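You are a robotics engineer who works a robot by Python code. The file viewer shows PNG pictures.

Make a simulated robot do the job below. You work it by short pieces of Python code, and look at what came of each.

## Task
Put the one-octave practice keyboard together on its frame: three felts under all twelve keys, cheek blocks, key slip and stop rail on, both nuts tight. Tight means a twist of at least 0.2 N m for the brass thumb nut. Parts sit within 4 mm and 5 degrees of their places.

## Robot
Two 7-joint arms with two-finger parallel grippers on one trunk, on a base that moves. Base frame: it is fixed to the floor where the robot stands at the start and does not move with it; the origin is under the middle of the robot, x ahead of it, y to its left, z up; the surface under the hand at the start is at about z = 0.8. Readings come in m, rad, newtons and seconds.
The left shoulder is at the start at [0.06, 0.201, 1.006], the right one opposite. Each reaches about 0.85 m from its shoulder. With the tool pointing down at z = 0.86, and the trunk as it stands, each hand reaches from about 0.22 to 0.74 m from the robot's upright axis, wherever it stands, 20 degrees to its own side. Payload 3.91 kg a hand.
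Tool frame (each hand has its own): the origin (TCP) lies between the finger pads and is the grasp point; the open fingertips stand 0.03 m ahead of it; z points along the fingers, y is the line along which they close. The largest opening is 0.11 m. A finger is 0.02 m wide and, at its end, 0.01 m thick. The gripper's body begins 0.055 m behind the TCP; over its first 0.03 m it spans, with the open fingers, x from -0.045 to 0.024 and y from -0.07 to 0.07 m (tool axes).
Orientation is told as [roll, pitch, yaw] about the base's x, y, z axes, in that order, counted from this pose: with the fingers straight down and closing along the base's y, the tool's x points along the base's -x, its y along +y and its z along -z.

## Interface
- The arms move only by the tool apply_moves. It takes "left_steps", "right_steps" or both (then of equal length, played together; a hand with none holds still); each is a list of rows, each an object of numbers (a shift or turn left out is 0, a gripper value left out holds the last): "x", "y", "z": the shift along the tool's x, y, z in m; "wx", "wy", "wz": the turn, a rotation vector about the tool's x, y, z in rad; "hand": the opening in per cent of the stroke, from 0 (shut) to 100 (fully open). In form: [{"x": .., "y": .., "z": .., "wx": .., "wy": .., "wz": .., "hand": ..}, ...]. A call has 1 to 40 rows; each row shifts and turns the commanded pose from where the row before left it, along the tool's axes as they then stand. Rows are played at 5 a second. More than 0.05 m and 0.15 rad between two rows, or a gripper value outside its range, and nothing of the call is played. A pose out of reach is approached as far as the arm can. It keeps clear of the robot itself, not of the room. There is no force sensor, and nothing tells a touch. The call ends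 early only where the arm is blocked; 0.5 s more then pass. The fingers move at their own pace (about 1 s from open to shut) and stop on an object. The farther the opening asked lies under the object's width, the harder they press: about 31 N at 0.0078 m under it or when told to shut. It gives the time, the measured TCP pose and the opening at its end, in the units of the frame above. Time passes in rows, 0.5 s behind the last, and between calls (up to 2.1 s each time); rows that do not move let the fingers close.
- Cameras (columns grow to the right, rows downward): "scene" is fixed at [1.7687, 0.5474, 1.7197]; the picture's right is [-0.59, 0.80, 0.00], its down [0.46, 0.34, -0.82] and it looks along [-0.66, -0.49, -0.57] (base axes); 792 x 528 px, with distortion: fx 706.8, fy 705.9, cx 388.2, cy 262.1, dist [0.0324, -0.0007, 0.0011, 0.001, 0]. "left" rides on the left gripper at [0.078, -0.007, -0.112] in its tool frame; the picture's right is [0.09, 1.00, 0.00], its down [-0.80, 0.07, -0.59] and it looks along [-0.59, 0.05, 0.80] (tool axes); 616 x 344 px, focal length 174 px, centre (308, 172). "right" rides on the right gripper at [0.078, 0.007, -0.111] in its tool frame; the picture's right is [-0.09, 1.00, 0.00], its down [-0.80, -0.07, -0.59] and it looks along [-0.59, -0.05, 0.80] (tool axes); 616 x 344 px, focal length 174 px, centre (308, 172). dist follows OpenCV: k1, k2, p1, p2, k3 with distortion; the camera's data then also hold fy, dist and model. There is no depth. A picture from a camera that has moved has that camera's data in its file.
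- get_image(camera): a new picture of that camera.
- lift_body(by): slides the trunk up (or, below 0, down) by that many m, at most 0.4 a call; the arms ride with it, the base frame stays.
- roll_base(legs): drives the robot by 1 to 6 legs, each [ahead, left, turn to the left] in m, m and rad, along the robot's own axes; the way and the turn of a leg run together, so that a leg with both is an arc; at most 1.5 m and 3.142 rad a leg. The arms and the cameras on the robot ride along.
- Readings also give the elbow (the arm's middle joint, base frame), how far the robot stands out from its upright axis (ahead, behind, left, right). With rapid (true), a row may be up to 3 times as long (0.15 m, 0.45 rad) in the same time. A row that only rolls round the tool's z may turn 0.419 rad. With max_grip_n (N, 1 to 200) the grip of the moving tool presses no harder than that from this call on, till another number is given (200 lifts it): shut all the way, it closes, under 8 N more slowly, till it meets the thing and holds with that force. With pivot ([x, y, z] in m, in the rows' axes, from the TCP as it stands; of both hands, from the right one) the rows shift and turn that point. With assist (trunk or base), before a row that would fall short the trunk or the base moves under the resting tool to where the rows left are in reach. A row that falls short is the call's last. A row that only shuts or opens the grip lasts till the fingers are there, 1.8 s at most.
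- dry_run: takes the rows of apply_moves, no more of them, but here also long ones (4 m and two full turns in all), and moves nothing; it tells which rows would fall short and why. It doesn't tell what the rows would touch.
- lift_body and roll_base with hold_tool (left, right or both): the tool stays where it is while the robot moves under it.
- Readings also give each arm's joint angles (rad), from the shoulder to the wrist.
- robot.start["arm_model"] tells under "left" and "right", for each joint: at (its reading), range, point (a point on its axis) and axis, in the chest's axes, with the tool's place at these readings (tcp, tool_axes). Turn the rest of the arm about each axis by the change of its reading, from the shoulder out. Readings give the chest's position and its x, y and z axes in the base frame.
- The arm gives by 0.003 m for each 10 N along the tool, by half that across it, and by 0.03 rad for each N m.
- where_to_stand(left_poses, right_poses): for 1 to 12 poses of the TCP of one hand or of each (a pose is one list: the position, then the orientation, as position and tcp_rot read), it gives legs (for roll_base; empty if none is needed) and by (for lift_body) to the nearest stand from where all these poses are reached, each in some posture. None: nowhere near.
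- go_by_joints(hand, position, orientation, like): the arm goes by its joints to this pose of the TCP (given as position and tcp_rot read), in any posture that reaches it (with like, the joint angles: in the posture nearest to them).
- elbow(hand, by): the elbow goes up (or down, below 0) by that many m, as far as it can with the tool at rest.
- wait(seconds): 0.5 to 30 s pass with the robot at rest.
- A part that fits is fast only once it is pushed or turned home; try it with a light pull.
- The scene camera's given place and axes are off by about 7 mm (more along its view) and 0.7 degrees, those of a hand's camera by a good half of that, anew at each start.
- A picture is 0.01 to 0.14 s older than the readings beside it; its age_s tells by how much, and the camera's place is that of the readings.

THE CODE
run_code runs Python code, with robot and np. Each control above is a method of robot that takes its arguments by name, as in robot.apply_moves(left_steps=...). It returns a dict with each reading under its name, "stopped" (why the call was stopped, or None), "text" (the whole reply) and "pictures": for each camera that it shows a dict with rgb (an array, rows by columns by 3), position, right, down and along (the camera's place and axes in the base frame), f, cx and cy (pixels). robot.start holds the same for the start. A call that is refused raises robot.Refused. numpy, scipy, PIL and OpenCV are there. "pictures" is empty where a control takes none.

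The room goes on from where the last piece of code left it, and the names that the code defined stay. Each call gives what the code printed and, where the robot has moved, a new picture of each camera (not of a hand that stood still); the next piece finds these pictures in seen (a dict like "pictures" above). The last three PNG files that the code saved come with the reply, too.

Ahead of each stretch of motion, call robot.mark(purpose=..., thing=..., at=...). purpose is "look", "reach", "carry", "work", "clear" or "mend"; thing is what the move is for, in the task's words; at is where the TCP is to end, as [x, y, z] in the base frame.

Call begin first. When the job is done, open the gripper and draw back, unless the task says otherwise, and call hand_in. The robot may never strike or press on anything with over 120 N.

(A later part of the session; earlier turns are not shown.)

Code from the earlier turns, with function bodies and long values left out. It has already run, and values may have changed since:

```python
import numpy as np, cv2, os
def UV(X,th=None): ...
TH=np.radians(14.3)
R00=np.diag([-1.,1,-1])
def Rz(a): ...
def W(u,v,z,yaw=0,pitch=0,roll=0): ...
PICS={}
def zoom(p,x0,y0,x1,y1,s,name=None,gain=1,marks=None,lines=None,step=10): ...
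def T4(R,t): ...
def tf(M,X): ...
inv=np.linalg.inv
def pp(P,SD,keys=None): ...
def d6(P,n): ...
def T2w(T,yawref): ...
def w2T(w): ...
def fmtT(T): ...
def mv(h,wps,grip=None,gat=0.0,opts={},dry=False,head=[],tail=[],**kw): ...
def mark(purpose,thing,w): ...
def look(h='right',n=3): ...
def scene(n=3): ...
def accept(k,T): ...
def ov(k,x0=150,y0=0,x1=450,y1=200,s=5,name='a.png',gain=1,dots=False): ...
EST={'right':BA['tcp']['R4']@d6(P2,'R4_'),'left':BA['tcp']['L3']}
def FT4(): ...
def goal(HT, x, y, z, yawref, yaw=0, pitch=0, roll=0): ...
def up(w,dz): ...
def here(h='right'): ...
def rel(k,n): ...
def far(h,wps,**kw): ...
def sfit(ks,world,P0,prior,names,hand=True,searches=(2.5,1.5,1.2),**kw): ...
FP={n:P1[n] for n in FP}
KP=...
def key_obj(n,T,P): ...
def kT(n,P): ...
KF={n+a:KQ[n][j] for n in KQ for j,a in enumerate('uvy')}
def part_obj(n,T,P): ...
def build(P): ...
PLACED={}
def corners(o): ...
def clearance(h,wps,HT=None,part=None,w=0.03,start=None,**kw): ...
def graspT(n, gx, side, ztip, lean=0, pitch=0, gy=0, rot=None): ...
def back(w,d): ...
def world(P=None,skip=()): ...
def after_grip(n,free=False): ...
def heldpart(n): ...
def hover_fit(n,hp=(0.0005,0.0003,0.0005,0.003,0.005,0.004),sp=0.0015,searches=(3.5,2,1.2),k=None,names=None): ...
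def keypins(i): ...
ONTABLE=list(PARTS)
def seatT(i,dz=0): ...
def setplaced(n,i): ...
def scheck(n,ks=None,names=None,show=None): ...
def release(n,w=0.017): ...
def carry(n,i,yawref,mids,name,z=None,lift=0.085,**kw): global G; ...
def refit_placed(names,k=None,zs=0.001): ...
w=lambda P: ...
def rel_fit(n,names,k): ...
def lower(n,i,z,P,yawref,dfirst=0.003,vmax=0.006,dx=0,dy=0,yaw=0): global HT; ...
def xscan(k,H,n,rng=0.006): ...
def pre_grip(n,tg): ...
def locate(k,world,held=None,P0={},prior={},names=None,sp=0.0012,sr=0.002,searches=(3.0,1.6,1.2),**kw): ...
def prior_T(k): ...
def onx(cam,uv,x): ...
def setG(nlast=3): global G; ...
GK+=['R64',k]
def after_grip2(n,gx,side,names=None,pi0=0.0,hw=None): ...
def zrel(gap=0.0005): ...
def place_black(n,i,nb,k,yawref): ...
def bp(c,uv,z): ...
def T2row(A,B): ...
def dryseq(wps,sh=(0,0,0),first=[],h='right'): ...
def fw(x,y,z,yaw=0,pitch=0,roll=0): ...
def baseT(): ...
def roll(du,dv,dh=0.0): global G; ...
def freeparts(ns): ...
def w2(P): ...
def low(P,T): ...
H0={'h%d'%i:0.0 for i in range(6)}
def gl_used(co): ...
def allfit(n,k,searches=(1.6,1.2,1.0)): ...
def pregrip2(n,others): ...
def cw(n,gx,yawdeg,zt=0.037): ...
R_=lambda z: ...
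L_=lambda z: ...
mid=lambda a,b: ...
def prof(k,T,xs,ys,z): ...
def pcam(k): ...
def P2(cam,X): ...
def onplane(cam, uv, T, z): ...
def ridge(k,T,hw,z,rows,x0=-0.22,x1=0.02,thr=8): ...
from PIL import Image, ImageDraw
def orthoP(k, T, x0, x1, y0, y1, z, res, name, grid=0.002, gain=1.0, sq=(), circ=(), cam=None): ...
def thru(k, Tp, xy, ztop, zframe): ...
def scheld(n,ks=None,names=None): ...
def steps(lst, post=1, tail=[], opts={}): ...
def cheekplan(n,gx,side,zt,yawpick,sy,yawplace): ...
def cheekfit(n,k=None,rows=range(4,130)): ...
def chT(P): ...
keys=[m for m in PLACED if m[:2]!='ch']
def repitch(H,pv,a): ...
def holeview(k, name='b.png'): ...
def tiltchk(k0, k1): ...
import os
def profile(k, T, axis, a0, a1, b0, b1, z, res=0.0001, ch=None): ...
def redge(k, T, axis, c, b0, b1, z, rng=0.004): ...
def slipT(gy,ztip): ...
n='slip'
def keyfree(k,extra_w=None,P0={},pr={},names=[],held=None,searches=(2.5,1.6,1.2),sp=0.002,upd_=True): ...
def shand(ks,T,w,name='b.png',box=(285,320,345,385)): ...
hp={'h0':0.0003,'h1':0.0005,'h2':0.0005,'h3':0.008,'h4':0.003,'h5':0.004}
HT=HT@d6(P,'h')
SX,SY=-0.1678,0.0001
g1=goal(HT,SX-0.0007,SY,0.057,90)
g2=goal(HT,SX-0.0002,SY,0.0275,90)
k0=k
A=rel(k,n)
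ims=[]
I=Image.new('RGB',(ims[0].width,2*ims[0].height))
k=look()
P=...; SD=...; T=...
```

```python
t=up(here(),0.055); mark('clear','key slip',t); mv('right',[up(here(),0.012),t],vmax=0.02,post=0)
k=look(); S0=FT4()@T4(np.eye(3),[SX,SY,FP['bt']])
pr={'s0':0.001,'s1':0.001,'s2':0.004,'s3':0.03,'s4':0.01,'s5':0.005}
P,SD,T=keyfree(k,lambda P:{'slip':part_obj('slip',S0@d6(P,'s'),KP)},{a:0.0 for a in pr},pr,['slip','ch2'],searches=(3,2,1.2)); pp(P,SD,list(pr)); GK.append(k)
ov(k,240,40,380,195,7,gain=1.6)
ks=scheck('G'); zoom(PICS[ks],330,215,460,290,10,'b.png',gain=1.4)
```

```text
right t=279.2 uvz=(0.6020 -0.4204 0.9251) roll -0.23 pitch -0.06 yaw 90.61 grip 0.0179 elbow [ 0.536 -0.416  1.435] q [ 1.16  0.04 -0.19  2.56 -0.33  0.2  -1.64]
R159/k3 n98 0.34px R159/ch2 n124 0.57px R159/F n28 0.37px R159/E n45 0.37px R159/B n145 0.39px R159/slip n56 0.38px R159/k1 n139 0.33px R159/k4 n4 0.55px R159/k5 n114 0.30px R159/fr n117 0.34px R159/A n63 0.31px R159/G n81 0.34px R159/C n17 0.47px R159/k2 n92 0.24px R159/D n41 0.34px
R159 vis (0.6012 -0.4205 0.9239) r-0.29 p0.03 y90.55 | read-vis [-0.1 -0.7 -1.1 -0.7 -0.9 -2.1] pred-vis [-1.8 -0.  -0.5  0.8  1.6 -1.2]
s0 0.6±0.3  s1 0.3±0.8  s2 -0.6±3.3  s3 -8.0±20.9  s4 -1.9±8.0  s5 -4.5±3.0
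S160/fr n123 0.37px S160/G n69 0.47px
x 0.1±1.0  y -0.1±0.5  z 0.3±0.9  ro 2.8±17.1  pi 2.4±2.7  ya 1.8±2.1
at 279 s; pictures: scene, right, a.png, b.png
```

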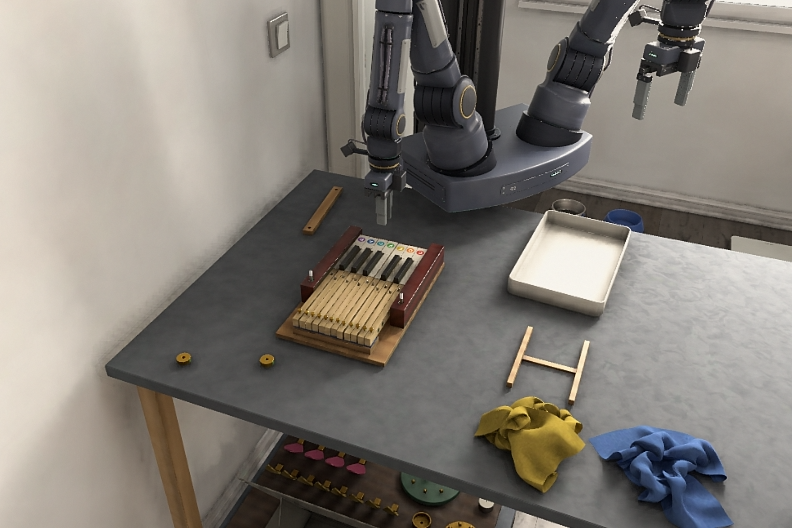

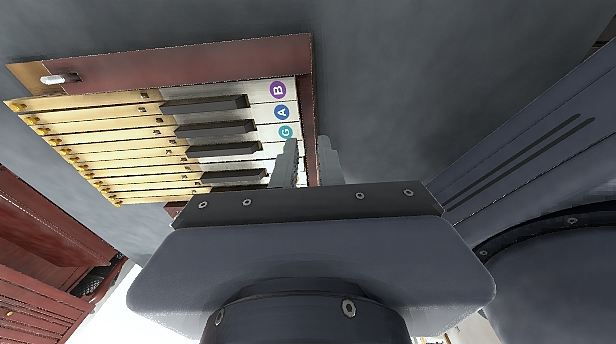

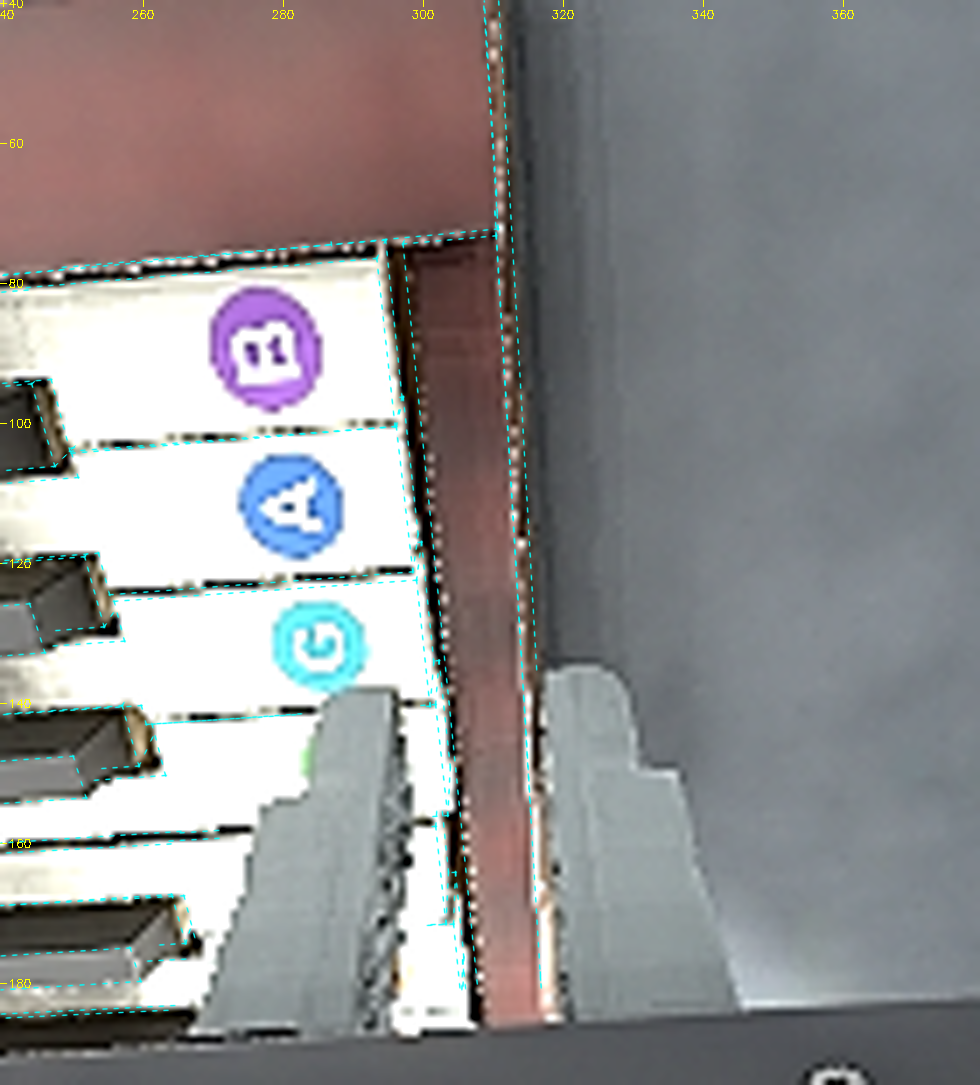

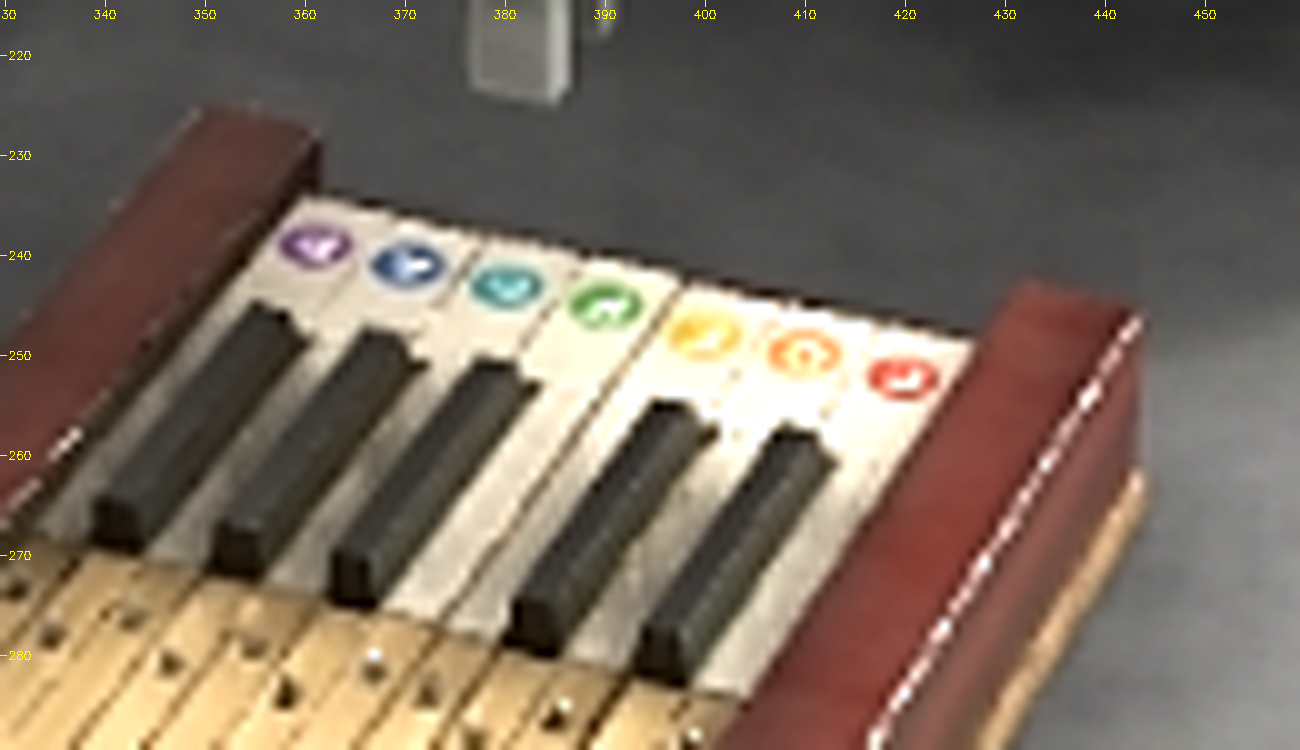

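```python
PLACED['slip']=S0@T4(Rz(-0.003),[0.0002,0,0])
n='rail'; setG(2)
def railT(gy,ztip): return kT('rail',KF)@T4(Rz(-np.pi/2)@R00,[0,gy,ztip+0.03])
GY=0.017; tg=railT(GY,0.0035); tgw=T2w(tg,TH); print(fmtT(tg)); print('camera side',np.round(UV(tg[:3,0]),2))
wps=[W(0.565,-0.55,0.93,50),up(tgw,0.07),up(tgw,0.025)]
m=clearance('right',wps+[tgw],w=0.04); far('right',wps+[tgw],dry=True); assert m['chest']>0.02 and m['wall']>0.02
mark('reach','stop rail',tgw); far('right',wps,grip=0.04,gat=0.2,post=2)
k=look(); w_,P0,pr=freeparts(['rail'])
P,SD,T=locate(k,w_,P0=P0,prior=pr,names=['rail','fr','ch2','slip'],searches=(4,2,1.2)); pp(P,SD,list(pr)); accept(k,T); GK.append(k); KF.update({a:P[a] for a in pr})
print('tips',np.round(tf(inv(kT(n,KF))@T,[0,0,0.03])*1000,1)); ov(k,130,0,616,240,3)
orthoP(k,kT(n,KF),-0.016,0.016,0.08,0.12,KP['rh'],0.00004,'b.png',gain=1.2,sq=[(0,0,2*KP['rw2'],2*KP['rl'])],circ=[(0,FP['sy'],0.004)])
```

```text
(0.4608 -0.6387 0.8338) r0.00 p0.00 y6.81
camera side [-0.99 -0.12  0.  ]
clear {'wall': 0.085, 'chest': 0.071, 'stud': 0.19}
15 every row is in reach
right t=282.5 uvz=(0.4608 -0.6390 0.8572) roll 0.23 pitch -0.17 yaw 6.84 grip 0.0401 elbow [ 0.577 -0.558  1.336] q [ 2.07  0.56 -0.4   2.2   1.25  0.49 -2.68]
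R161/fr n9 0.43px R161/rail n132 0.23px
railu 477.2±0.7  railv -636.7±0.9  raily 1688.8±2.6
R161 vis (0.4607 -0.6382 0.8577) r0.16 p-0.12 y6.88 | read-vis [-0.2 -0.4  0.3 -0.8 -0.6  0.6] pred-vis [-0.  -0.5 -1.1  2.8  2.   1.3]
tips [ 0.5 16.5 27.4]
at 283 s; pictures: scene, right, a.png, b.png
```

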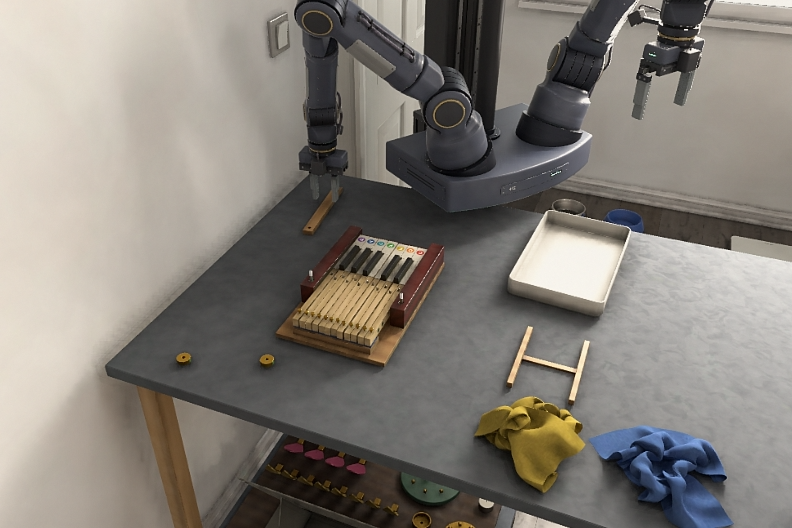

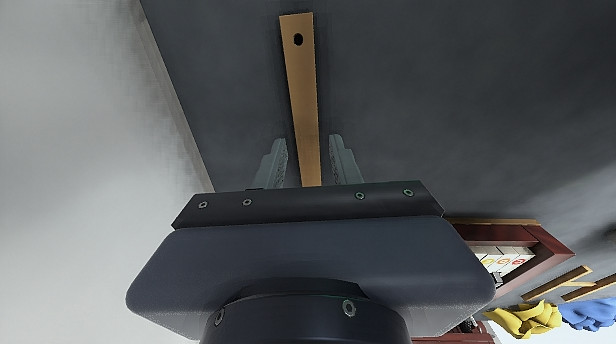

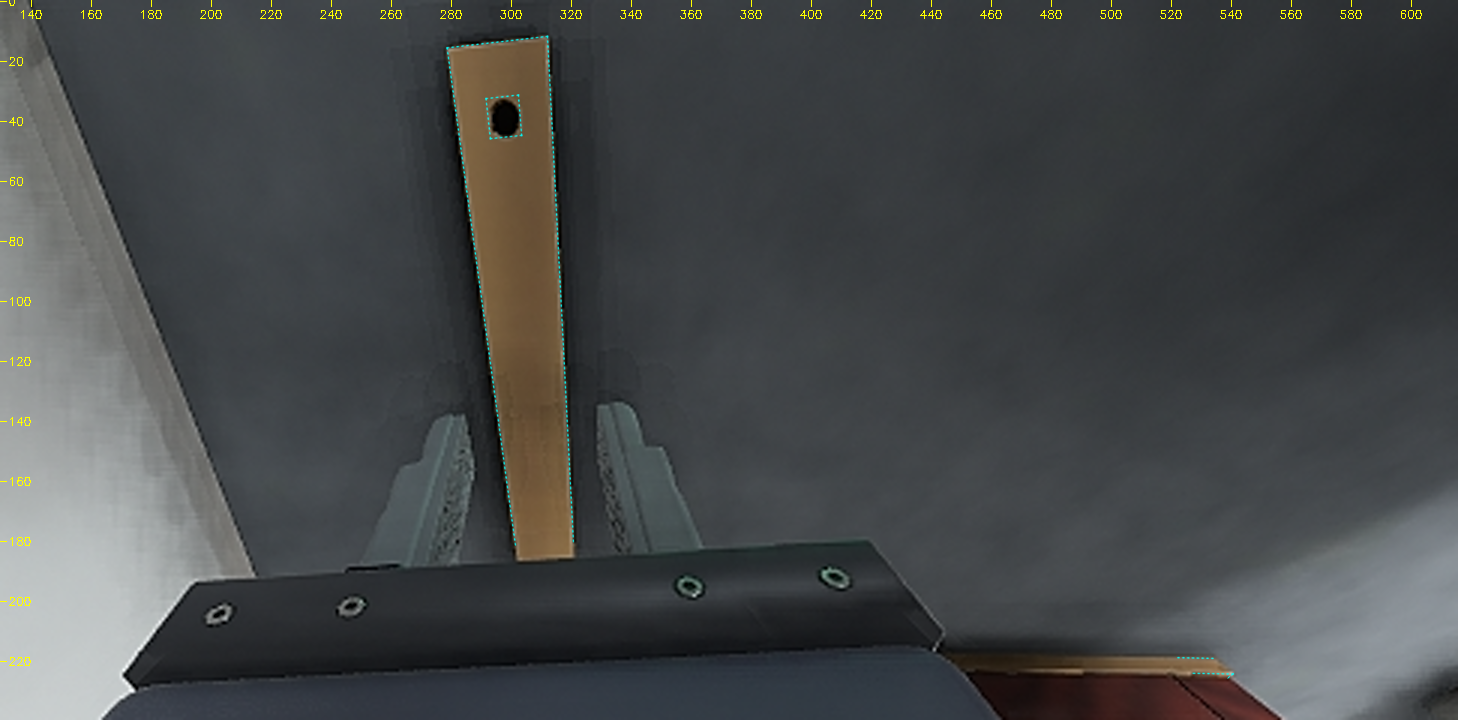

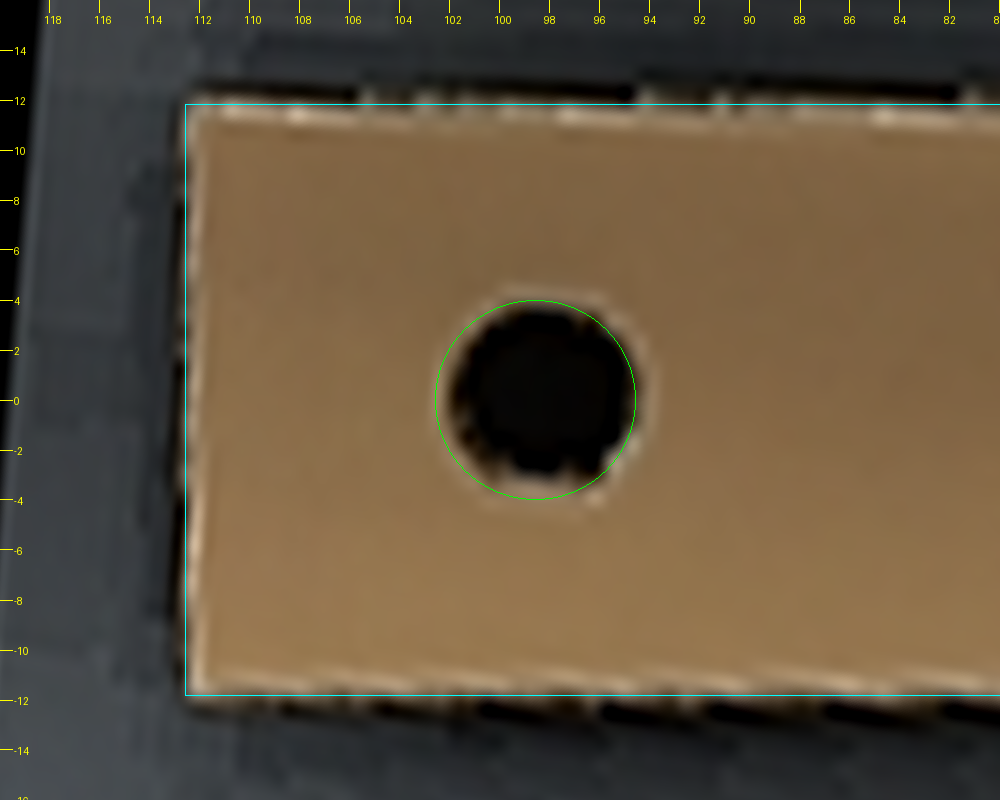

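```python
tg=railT(GY,0.004); tgw=T2w(tg,TH)
mv('right',[tgw],vmax=0.012,post=1,tail=[dict(hand=0.0)])
k=look(); w_,P0,pr=freeparts(['rail'])
P,SD,T=locate(k,w_,P0=P0,prior=pr,names=['rail'],searches=(3,2,1.2)); pp(P,SD,list(pr)); accept(k,T); GK.append(k)
HT=inv(T)@kT(n,P); print(np.round(HT,4)); print('tips',np.round(tf(inv(HT),[0,0,0.03])*1000,1))
orthoP(k,T@HT,-0.016,0.016,0.08,0.12,KP['rh'],0.00004,'b.png',gain=1.2,sq=[(0,0,2*KP['rw2'],2*KP['rl'])],circ=[(0,0.0983,0.0038)])
```

```text
right t=284.6 uvz=(0.4611 -0.6388 0.8336) roll 0.00 pitch 0.46 yaw 6.90 grip 0.0230 elbow [ 0.592 -0.571  1.313] q [ 2.04  0.65 -0.42  2.17  1.4   0.49 -2.79]
R162/rail n115 0.24px
railu 477.3±0.9  railv -637.1±0.9  raily 1690.4±3.0
R162 vis (0.4606 -0.6391 0.8344) r0.00 p0.32 y6.85 | read-vis [-0.1 -0.4  0.9  0.   1.7 -0.7] pred-vis [ 0.3  0.4  0.1  0.1 -5.6  1.4]
[[ 1.0e-04  1.0e+00  5.6e-03 -1.7e-02]
 [ 1.0e+00 -1.0e-04  1.0e-04  0.0e+00]
 [ 1.0e-04  5.6e-03 -1.0e+00  3.4e-02]
 [ 0.0e+00  0.0e+00  0.0e+00  1.0e+00]]
tips [-0.  17.   4.1]
at 285 s; pictures: scene, right, b.png
```

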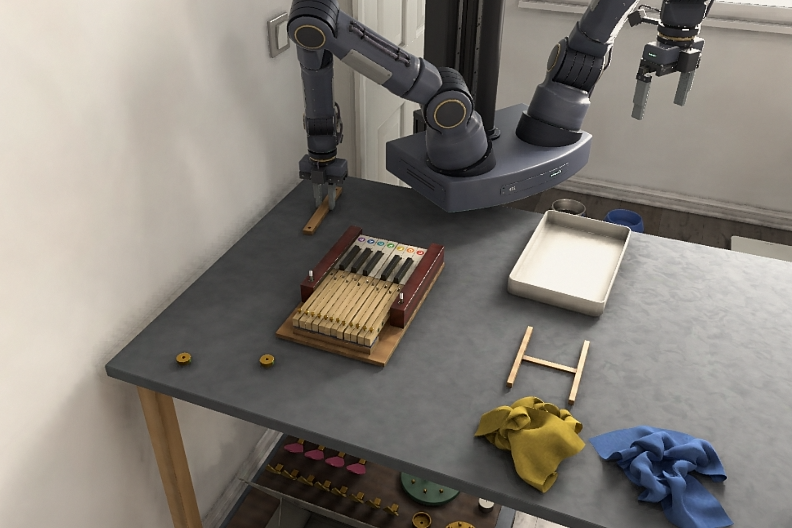

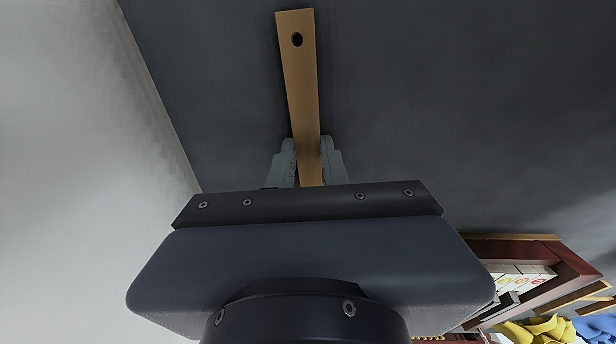

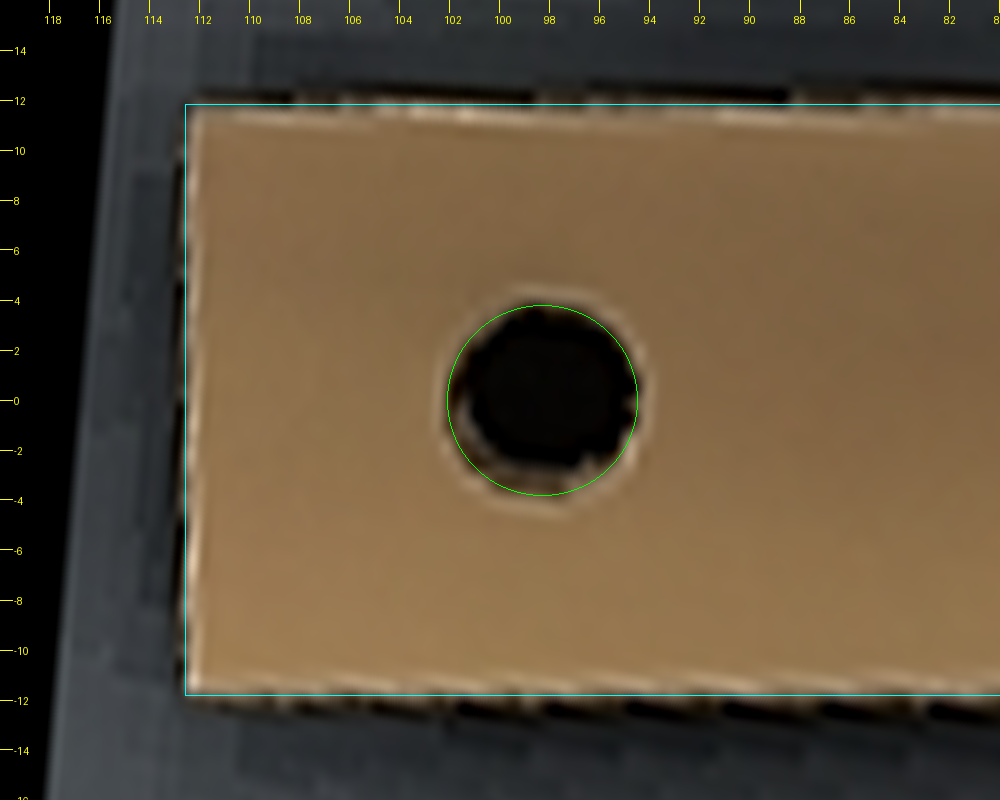

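```python
ONTABLE.remove(n); setG(3)
gl=goal(HT,0.0509,-0.0001,FP['sz']+0.0055,90,yaw=np.pi); print(fmtT(w2T(gl)))
wps=[up(here(),0.075),W(0.65,-0.52,0.945,45),up(gl,0.02),gl]
m=clearance('right',wps,HT,n,0.023); far('right',wps+[up(gl,-0.03)],dry=True); assert m['chest']>0.02 and m['stud']>0.002
mark('carry','stop rail',up(gl,-0.03)); far('right',wps,post=2)
hp={'h0':0.0003,'h1':0.0003,'h2':0.0005,'h3':0.005,'h4':0.003,'h5':0.004}
def railfit(k=None):
    k=k or look(); P,SD,T=keyfree(k,P0=H0,pr=hp,names=[n],held=heldpart(n),searches=(4,2,1.2)); pp(P,SD,list(hp)); Tp=T@HT@d6(P,'h'); A=inv(FT4())@Tp
    print('rail holes in frame',np.round(tf(A,[[0,0.0983,0],[0,-0.0983,0]])*1000,2).tolist())
    s=tf(inv(A),[0.0510,-0.09844,FP['sz']]); print('right stud in part',np.round((s-[0,0.0983,0])*1000,2))
    orthoP(k,Tp@T4(Rz(np.pi),[0,0.0983,0]),-0.008,0.008,-0.008,0.008,float(min(s[2],0.026)),0.00002,'b.png',gain=1.3,circ=[(0,0,0.0038),(-s[0],0.0983-s[1],0.0029)],grid=0.001)
    return k,P,A
k,P,A=railfit(); GK.append(k); ov(k,100,0,520,220,3.5)
```

```text
(0.8197 -0.4097 0.9193) r0.00 p0.32 y90.29
clear {'wall': 0.085, 'chest': 0.071, 'stud': 0.012}
16 every row is in reach
right t=288.1 uvz=(0.8202 -0.4094 0.9205) roll 0.11 pitch 0.17 yaw 90.38 grip 0.0230 elbow [ 0.64  -0.386  1.382] q [ 0.83  0.4  -0.35  1.83 -0.03  0.61 -1.7 ]
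R163/k3 n103 0.31px R163/F n39 0.24px R163/E n69 0.28px R163/B n87 0.35px R163/rail n144 0.37px R163/k1 n156 0.45px R163/k4 n5 0.33px R163/k5 n103 0.31px R163/fr n61 0.31px R163/A n75 0.31px R163/G n110 0.44px R163/k2 n107 0.38px R163/D n39 0.40px
R163 vis (0.8202 -0.4093 0.9199) r0.11 p0.22 y90.20 | read-vis [ 0.8  0.3 -0.3 -0.5 -1.2 -1.7] pred-vis [ 0.4  0.5  0.6  1.9  1.8 -1.4]
h0 -0.1±0.2  h1 -0.1±0.1  h2 -0.1±0.4  h3 -0.4±4.3  h4 -0.1±3.0  h5 -0.6±2.0
rail holes in frame [[51.22, -97.9, 85.3], [51.61, 98.7, 85.74]]
right stud in part [ 0.21  0.56 -5.89]
at 288 s; pictures: scene, right, b.png, a.png
```

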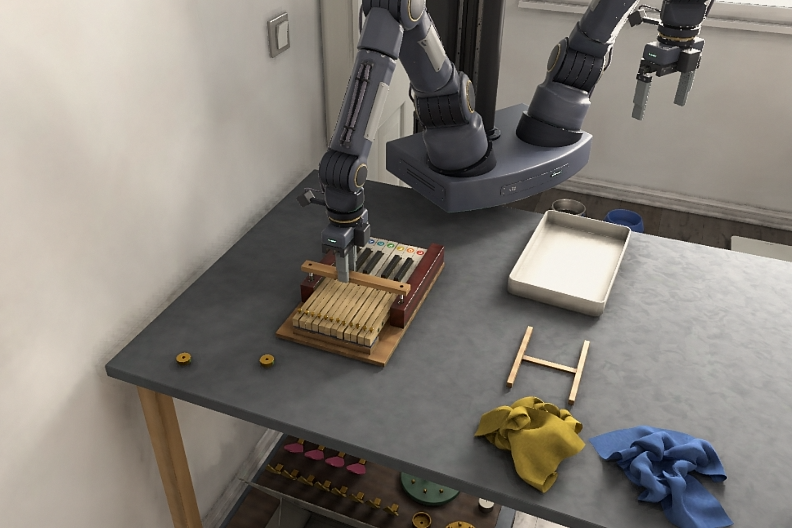

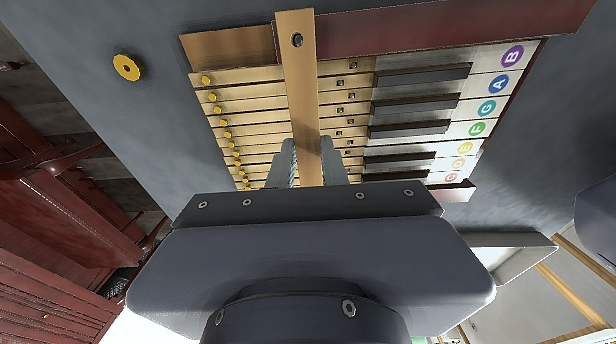

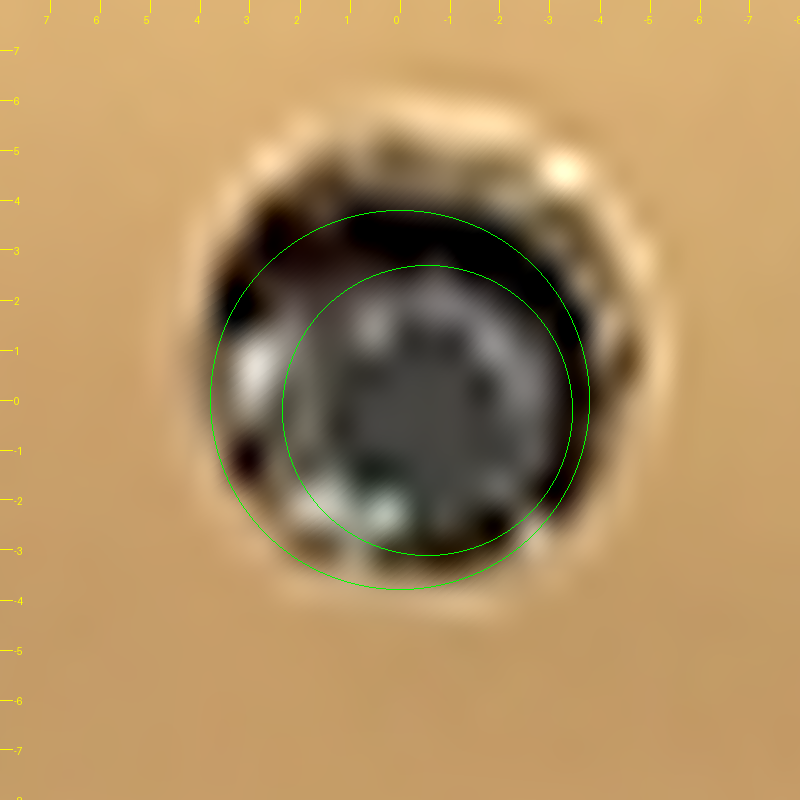

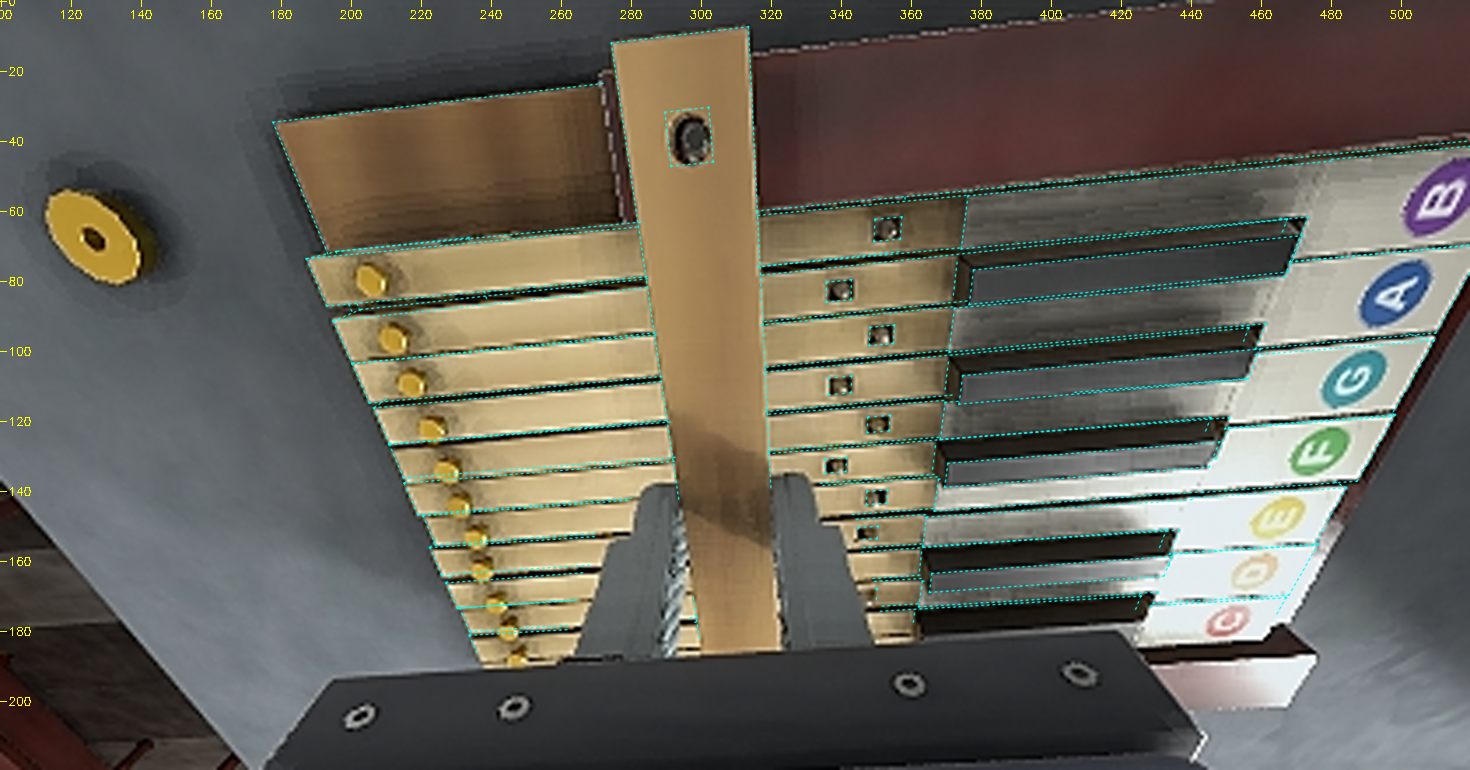

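```python
HT=HT@d6(P,'h')
steps([(-0.0004,-0.0004,-0.002,0.0015),(0,0,-0.003),(0,0,-0.004),(0,0,-0.0035)],post=1)
k,P,A=railfit()
ks=scene(); zoom(PICS[ks],290,250,420,310,11,'a.png',gain=1.2)
```

```text
right t=289.8 uvz=(0.8188 -0.4099 0.9093) roll 0.11 pitch 0.17 yaw 90.26 grip 0.0230 elbow [ 0.646 -0.385  1.375] q [ 0.84  0.43 -0.34  1.83 -0.02  0.58 -1.71]
R164/k3 n111 0.34px R164/F n69 0.24px R164/E n74 0.34px R164/B n110 0.35px R164/rail n144 0.33px R164/k1 n172 0.39px R164/k4 n1 0.12px R164/k5 n112 0.33px R164/fr n58 0.15px R164/A n84 0.28px R164/G n110 0.43px R164/C n1 0.27px R164/k2 n137 0.38px R164/D n58 0.44px
R164 vis (0.8197 -0.4099 0.9082) r0.11 p0.23 y90.19 | read-vis [ 0.3  0.7 -0.8  0.5 -0.7 -0. ] pred-vis [-0.2 -0.1  0.8 -0.  -0.2 -1.7]
h0 0.1±0.2  h1 0.0±0.1  h2 -0.0±0.4  h3 -0.4±4.4  h4 0.1±3.0  h5 -0.2±2.0
rail holes in frame [[50.58, -98.52, 73.5], [51.06, 98.07, 73.98]]
right stud in part [-0.41 -0.1   5.91]
at 290 s; pictures: scene, right, b.png, a.png
```

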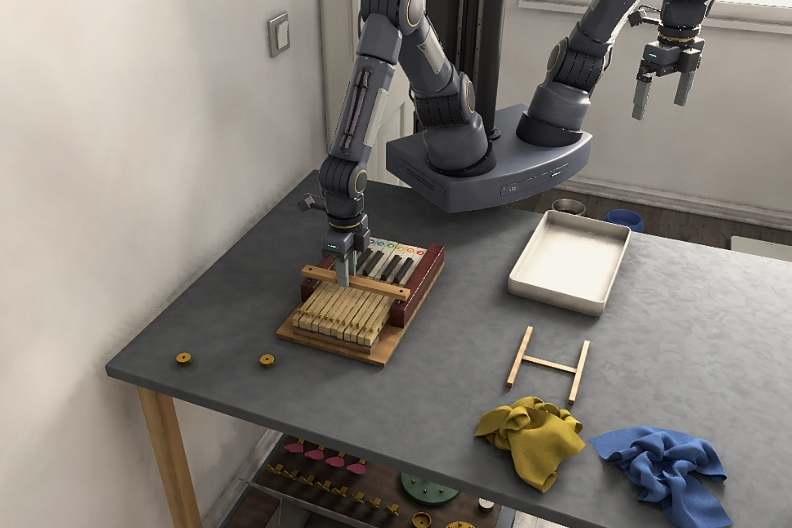

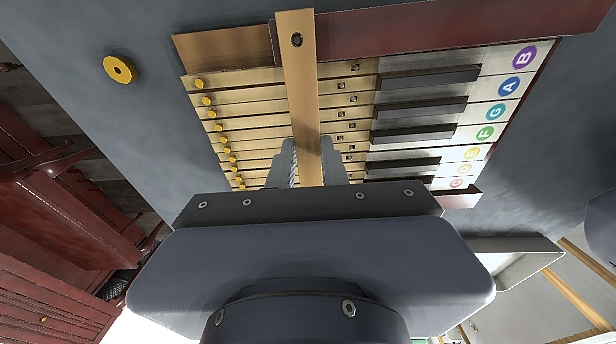

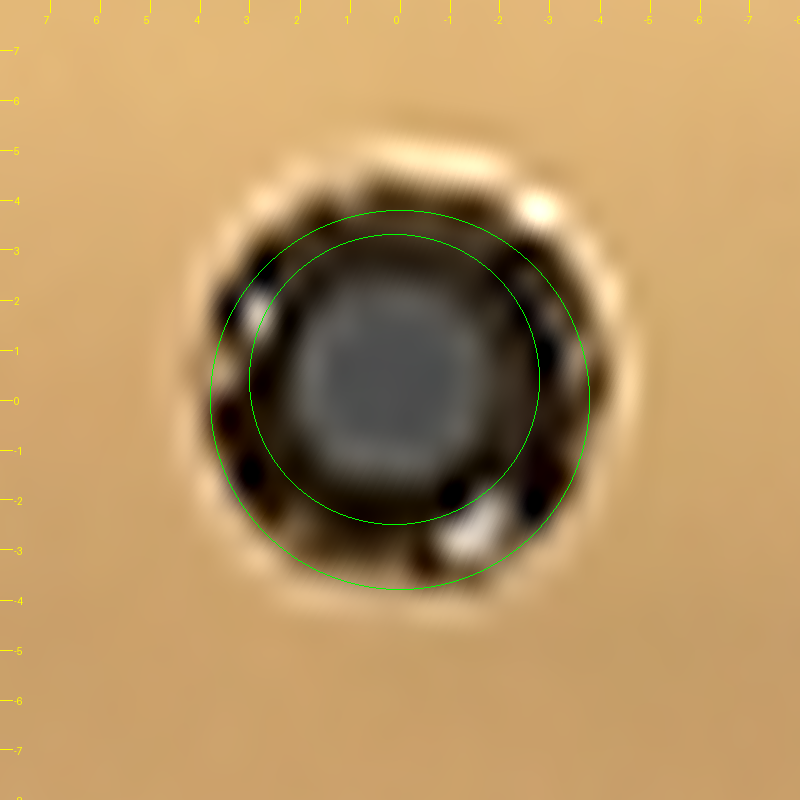

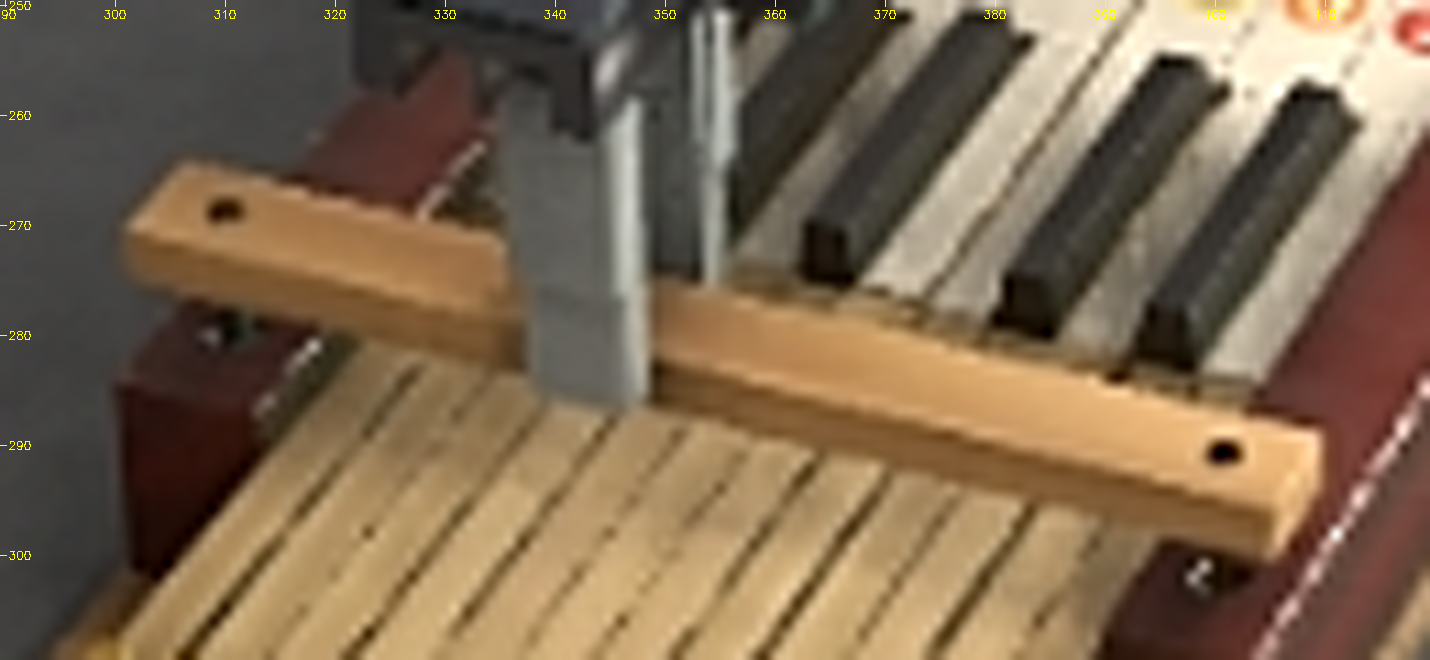

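```python
HT=HT@d6(P,'h'); k0=k
steps([(0.0001,0,-0.003),(0,0,-0.003),(0,0,-0.0025)],post=0)
hp['h3']=0.02; k,P,A=railfit()
ks=scene(); T0=EST['right']@HT; pr={'h0':0.001,'h1':0.001,'h2':0.002,'h3':0.03,'h4':0.005,'h5':0.004}
Ps,SD=sfit(ks,lambda P:{**world(skip=[n]),n:part_obj(n,T0@d6(P,'h'),KP)},dict(H0),pr,['fr',n]); pp(Ps,SD,list(pr))
if abs(Ps['h3'])<0.012 and abs(P['h3'])<0.012:
    dz=A[2,3]-(FP['bt']+KP['ch'])-0.0002; print('rest',dz)
    steps([(0,0,-dz*f_) for f_ in (0.3,0.3,0.25,0.15)],post=1); k,P,A=railfit()
ks=scene(); zoom(PICS[ks],290,255,420,325,11,'a.png',gain=1.2)
```

```text
right t=290.8 uvz=(0.8198 -0.4092 0.8997) roll 0.11 pitch 0.17 yaw 90.26 grip 0.0230 elbow [ 0.653 -0.385  1.369] q [ 0.85  0.45 -0.34  1.83 -0.01  0.56 -1.72]
R166/k3 n126 0.33px R166/F n68 0.32px R166/E n75 0.32px R166/B n125 0.32px R166/rail n143 0.36px R166/k1 n223 0.45px R166/k5 n87 0.24px R166/fr n62 0.20px R166/A n134 0.38px R166/G n112 0.38px R166/C n2 0.68px R166/k2 n140 0.36px R166/D n36 0.31px
R166 vis (0.8200 -0.4100 0.9002) r0.06 p0.23 y90.15 | read-vis [-0.2  0.3  0.4 -1.2 -1.4 -1.1] pred-vis [-0.1  0.2  0.5 -0.8 -0.1 -0.8]
h0 0.1±0.2  h1 0.1±0.1  h2 -0.0±0.5  h3 -11.8±8.2  h4 0.1±3.0  h5 1.9±2.0
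rail holes in frame [[50.92, -98.71, 64.33], [51.18, 97.87, 67.11]]
right stud in part [-0.07 -0.48 15.07]
S167/fr n117 0.37px S167/rail n98 0.26px
h0 0.1±0.8  h1 -0.2±0.5  h2 -0.3±0.7  h3 -0.5±3.8  h4 0.0±4.9  h5 -1.4±3.6
rest 0.011203382519234596
right t=291.8 uvz=(0.8191 -0.4092 0.8912) roll 0.11 pitch 0.29 yaw 90.26 grip 0.0230 elbow [ 0.663 -0.384  1.366] q [ 0.86  0.48 -0.33  1.82 -0.    0.54 -1.72]
R168/k3 n134 0.36px R168/F n70 0.29px R168/E n87 0.34px R168/B n133 0.30px R168/rail n137 0.39px R168/k1 n193 0.45px R168/k5 n52 0.33px R168/fr n65 0.25px R168/A n98 0.35px R168/G n118 0.41px R168/C n4 0.20px R168/k2 n144 0.39px R168/D n26 0.31px
R168 vis (0.8197 -0.4100 0.8917) r0.10 p0.25 y90.15 | read-vis [-0.4  0.5  0.4 -0.2 -1.  -1.7] pred-vis [-0.  -0.3  2.7  0.6 -0.3 -0. ]
h0 0.1±0.2  h1 0.2±0.1  h2 -0.0±0.5  h3 -21.3±8.5  h4 0.2±3.0  h5 0.8±2.0
rail holes in frame [[50.52, -98.81, 54.93], [51.0, 97.74, 59.53]]
right stud in part [-0.44 -0.94 24.47]
at 292 s; pictures: scene, right, b.png, a.png
```

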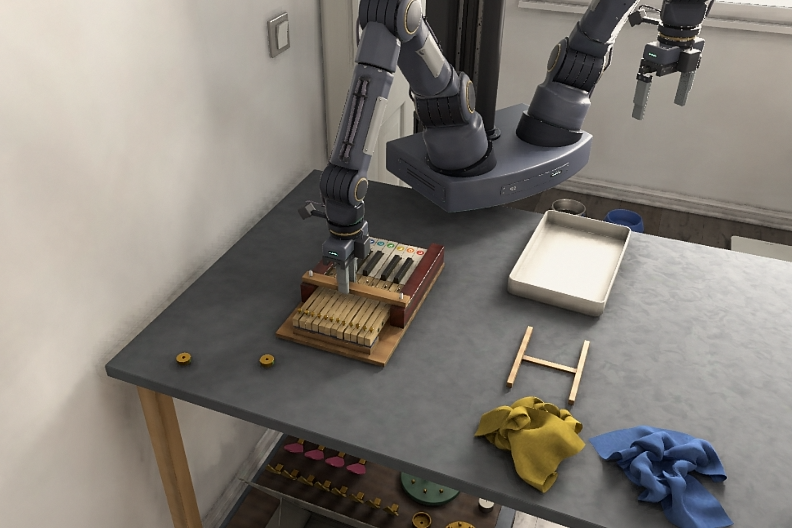

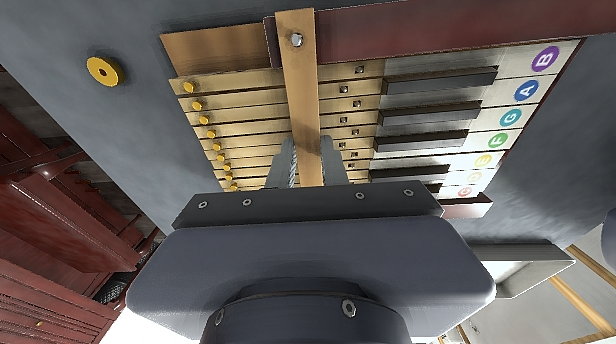

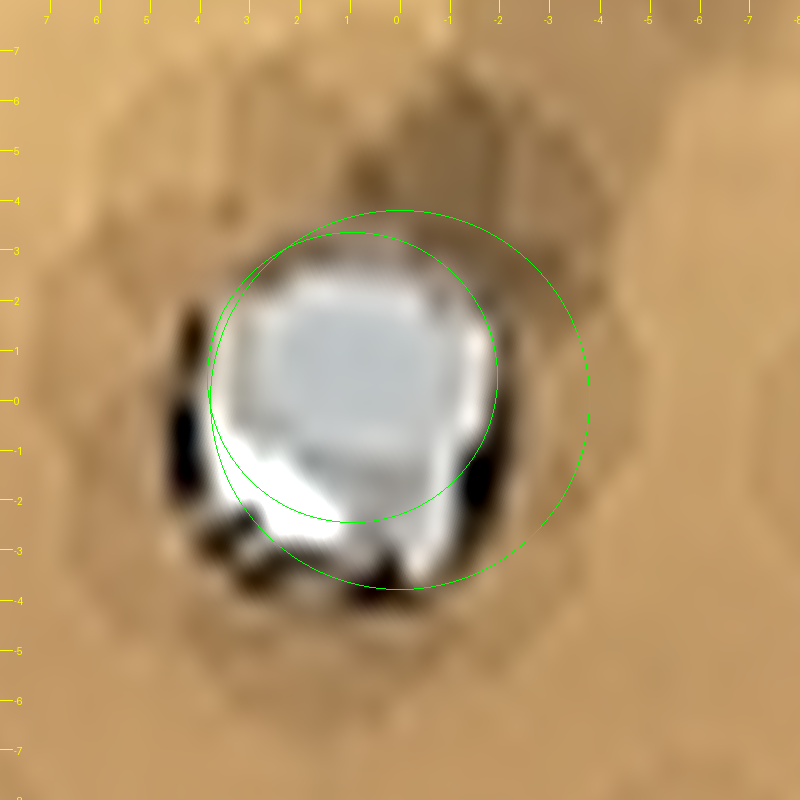

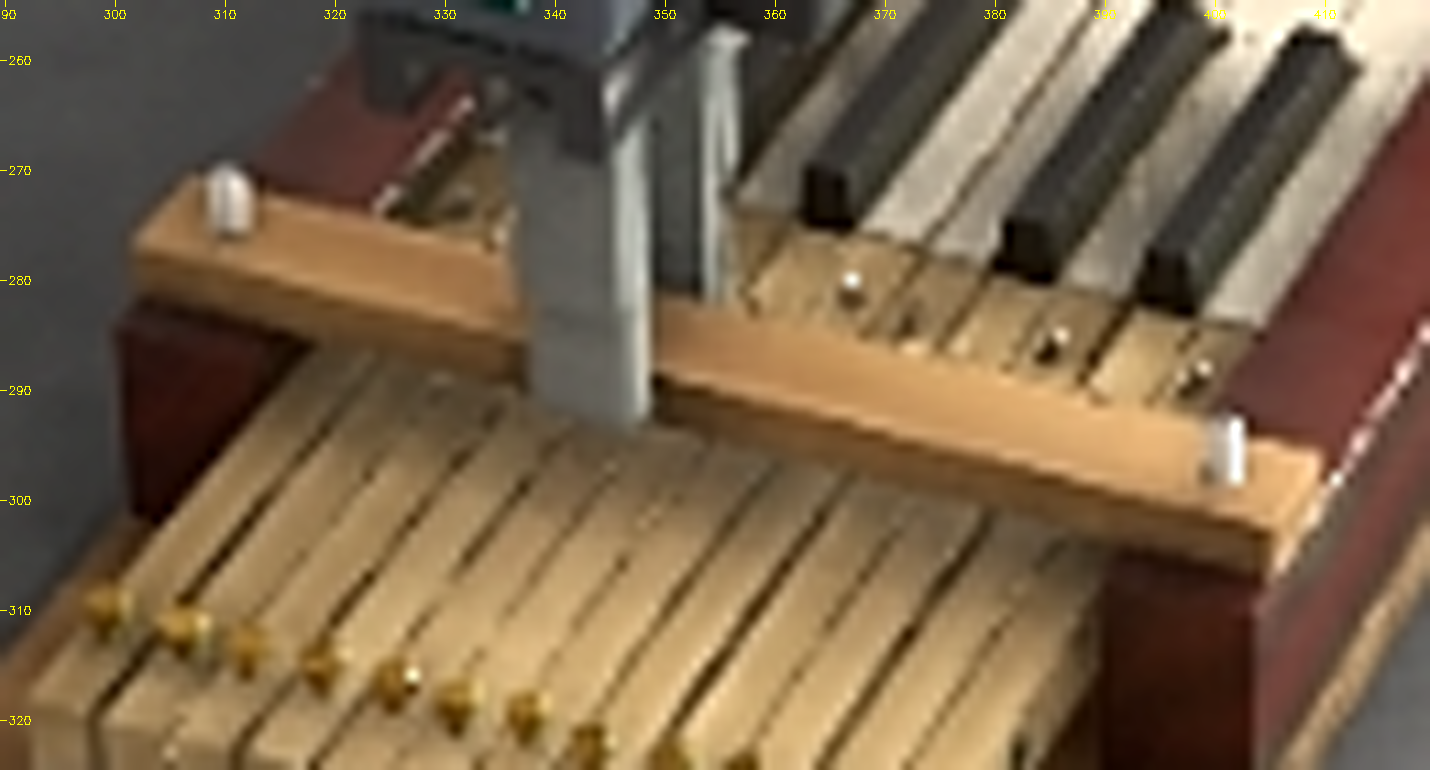

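```python
R0=FT4()@T4(Rz(np.pi),[0.0509,-0.0002,0.0565])
pr={'r0':0.0005,'r1':0.0005,'r2':0.004,'r3':0.03,'r4':0.003,'r5':0.003,'a':0.003,'b':0.003,'rh':0.001}
def wr(P):
    K=dict(KP); K['rh']=P['rh']
    return {**world(skip=[n,'ch1','ch2']),n:part_obj(n,R0@d6(P,'r'),K),'ch1':part_obj('ch1',T4(np.eye(3),[0,0,P['a']])@PLACED['ch1'],KP),'ch2':part_obj('ch2',T4(np.eye(3),[0,0,P['b']])@PLACED['ch2'],KP)}
P0={a:0.0 for a in pr}; P0['rh']=KP['rh']
Ps,SD=sfit(ks,wr,P0,pr,['fr',n,'ch1','ch2']+keys); pp(Ps,SD,list(pr)); ov(ks,290,255,420,335,11,gain=1.3)
zoom(PICS[k],255,0,335,85,12,'b.png',gain=1.4)
```

```text
S169/ch2 n11 0.35px S169/k3 n16 0.29px S169/F n41 0.43px S169/rail n91 0.32px S169/E n11 0.54px S169/B n19 0.32px S169/k1 n18 0.48px S169/k4 n29 0.43px S169/k5 n42 0.31px S169/fr n117 0.37px S169/A n18 0.32px S169/D n29 0.59px S169/G n22 0.34px S169/C n31 0.60px S169/k2 n49 0.40px S169/ch1 n60 0.45px
r0 0.0±0.5  r1 0.1±0.4  r2 0.4±0.6  r3 0.7±4.1  r4 -0.1±3.0  r5 -0.7±2.9  a -0.4±0.4  b 0.7±0.7  rh 11.1±0.5
at 292 s; pictures: a.png, b.png
```

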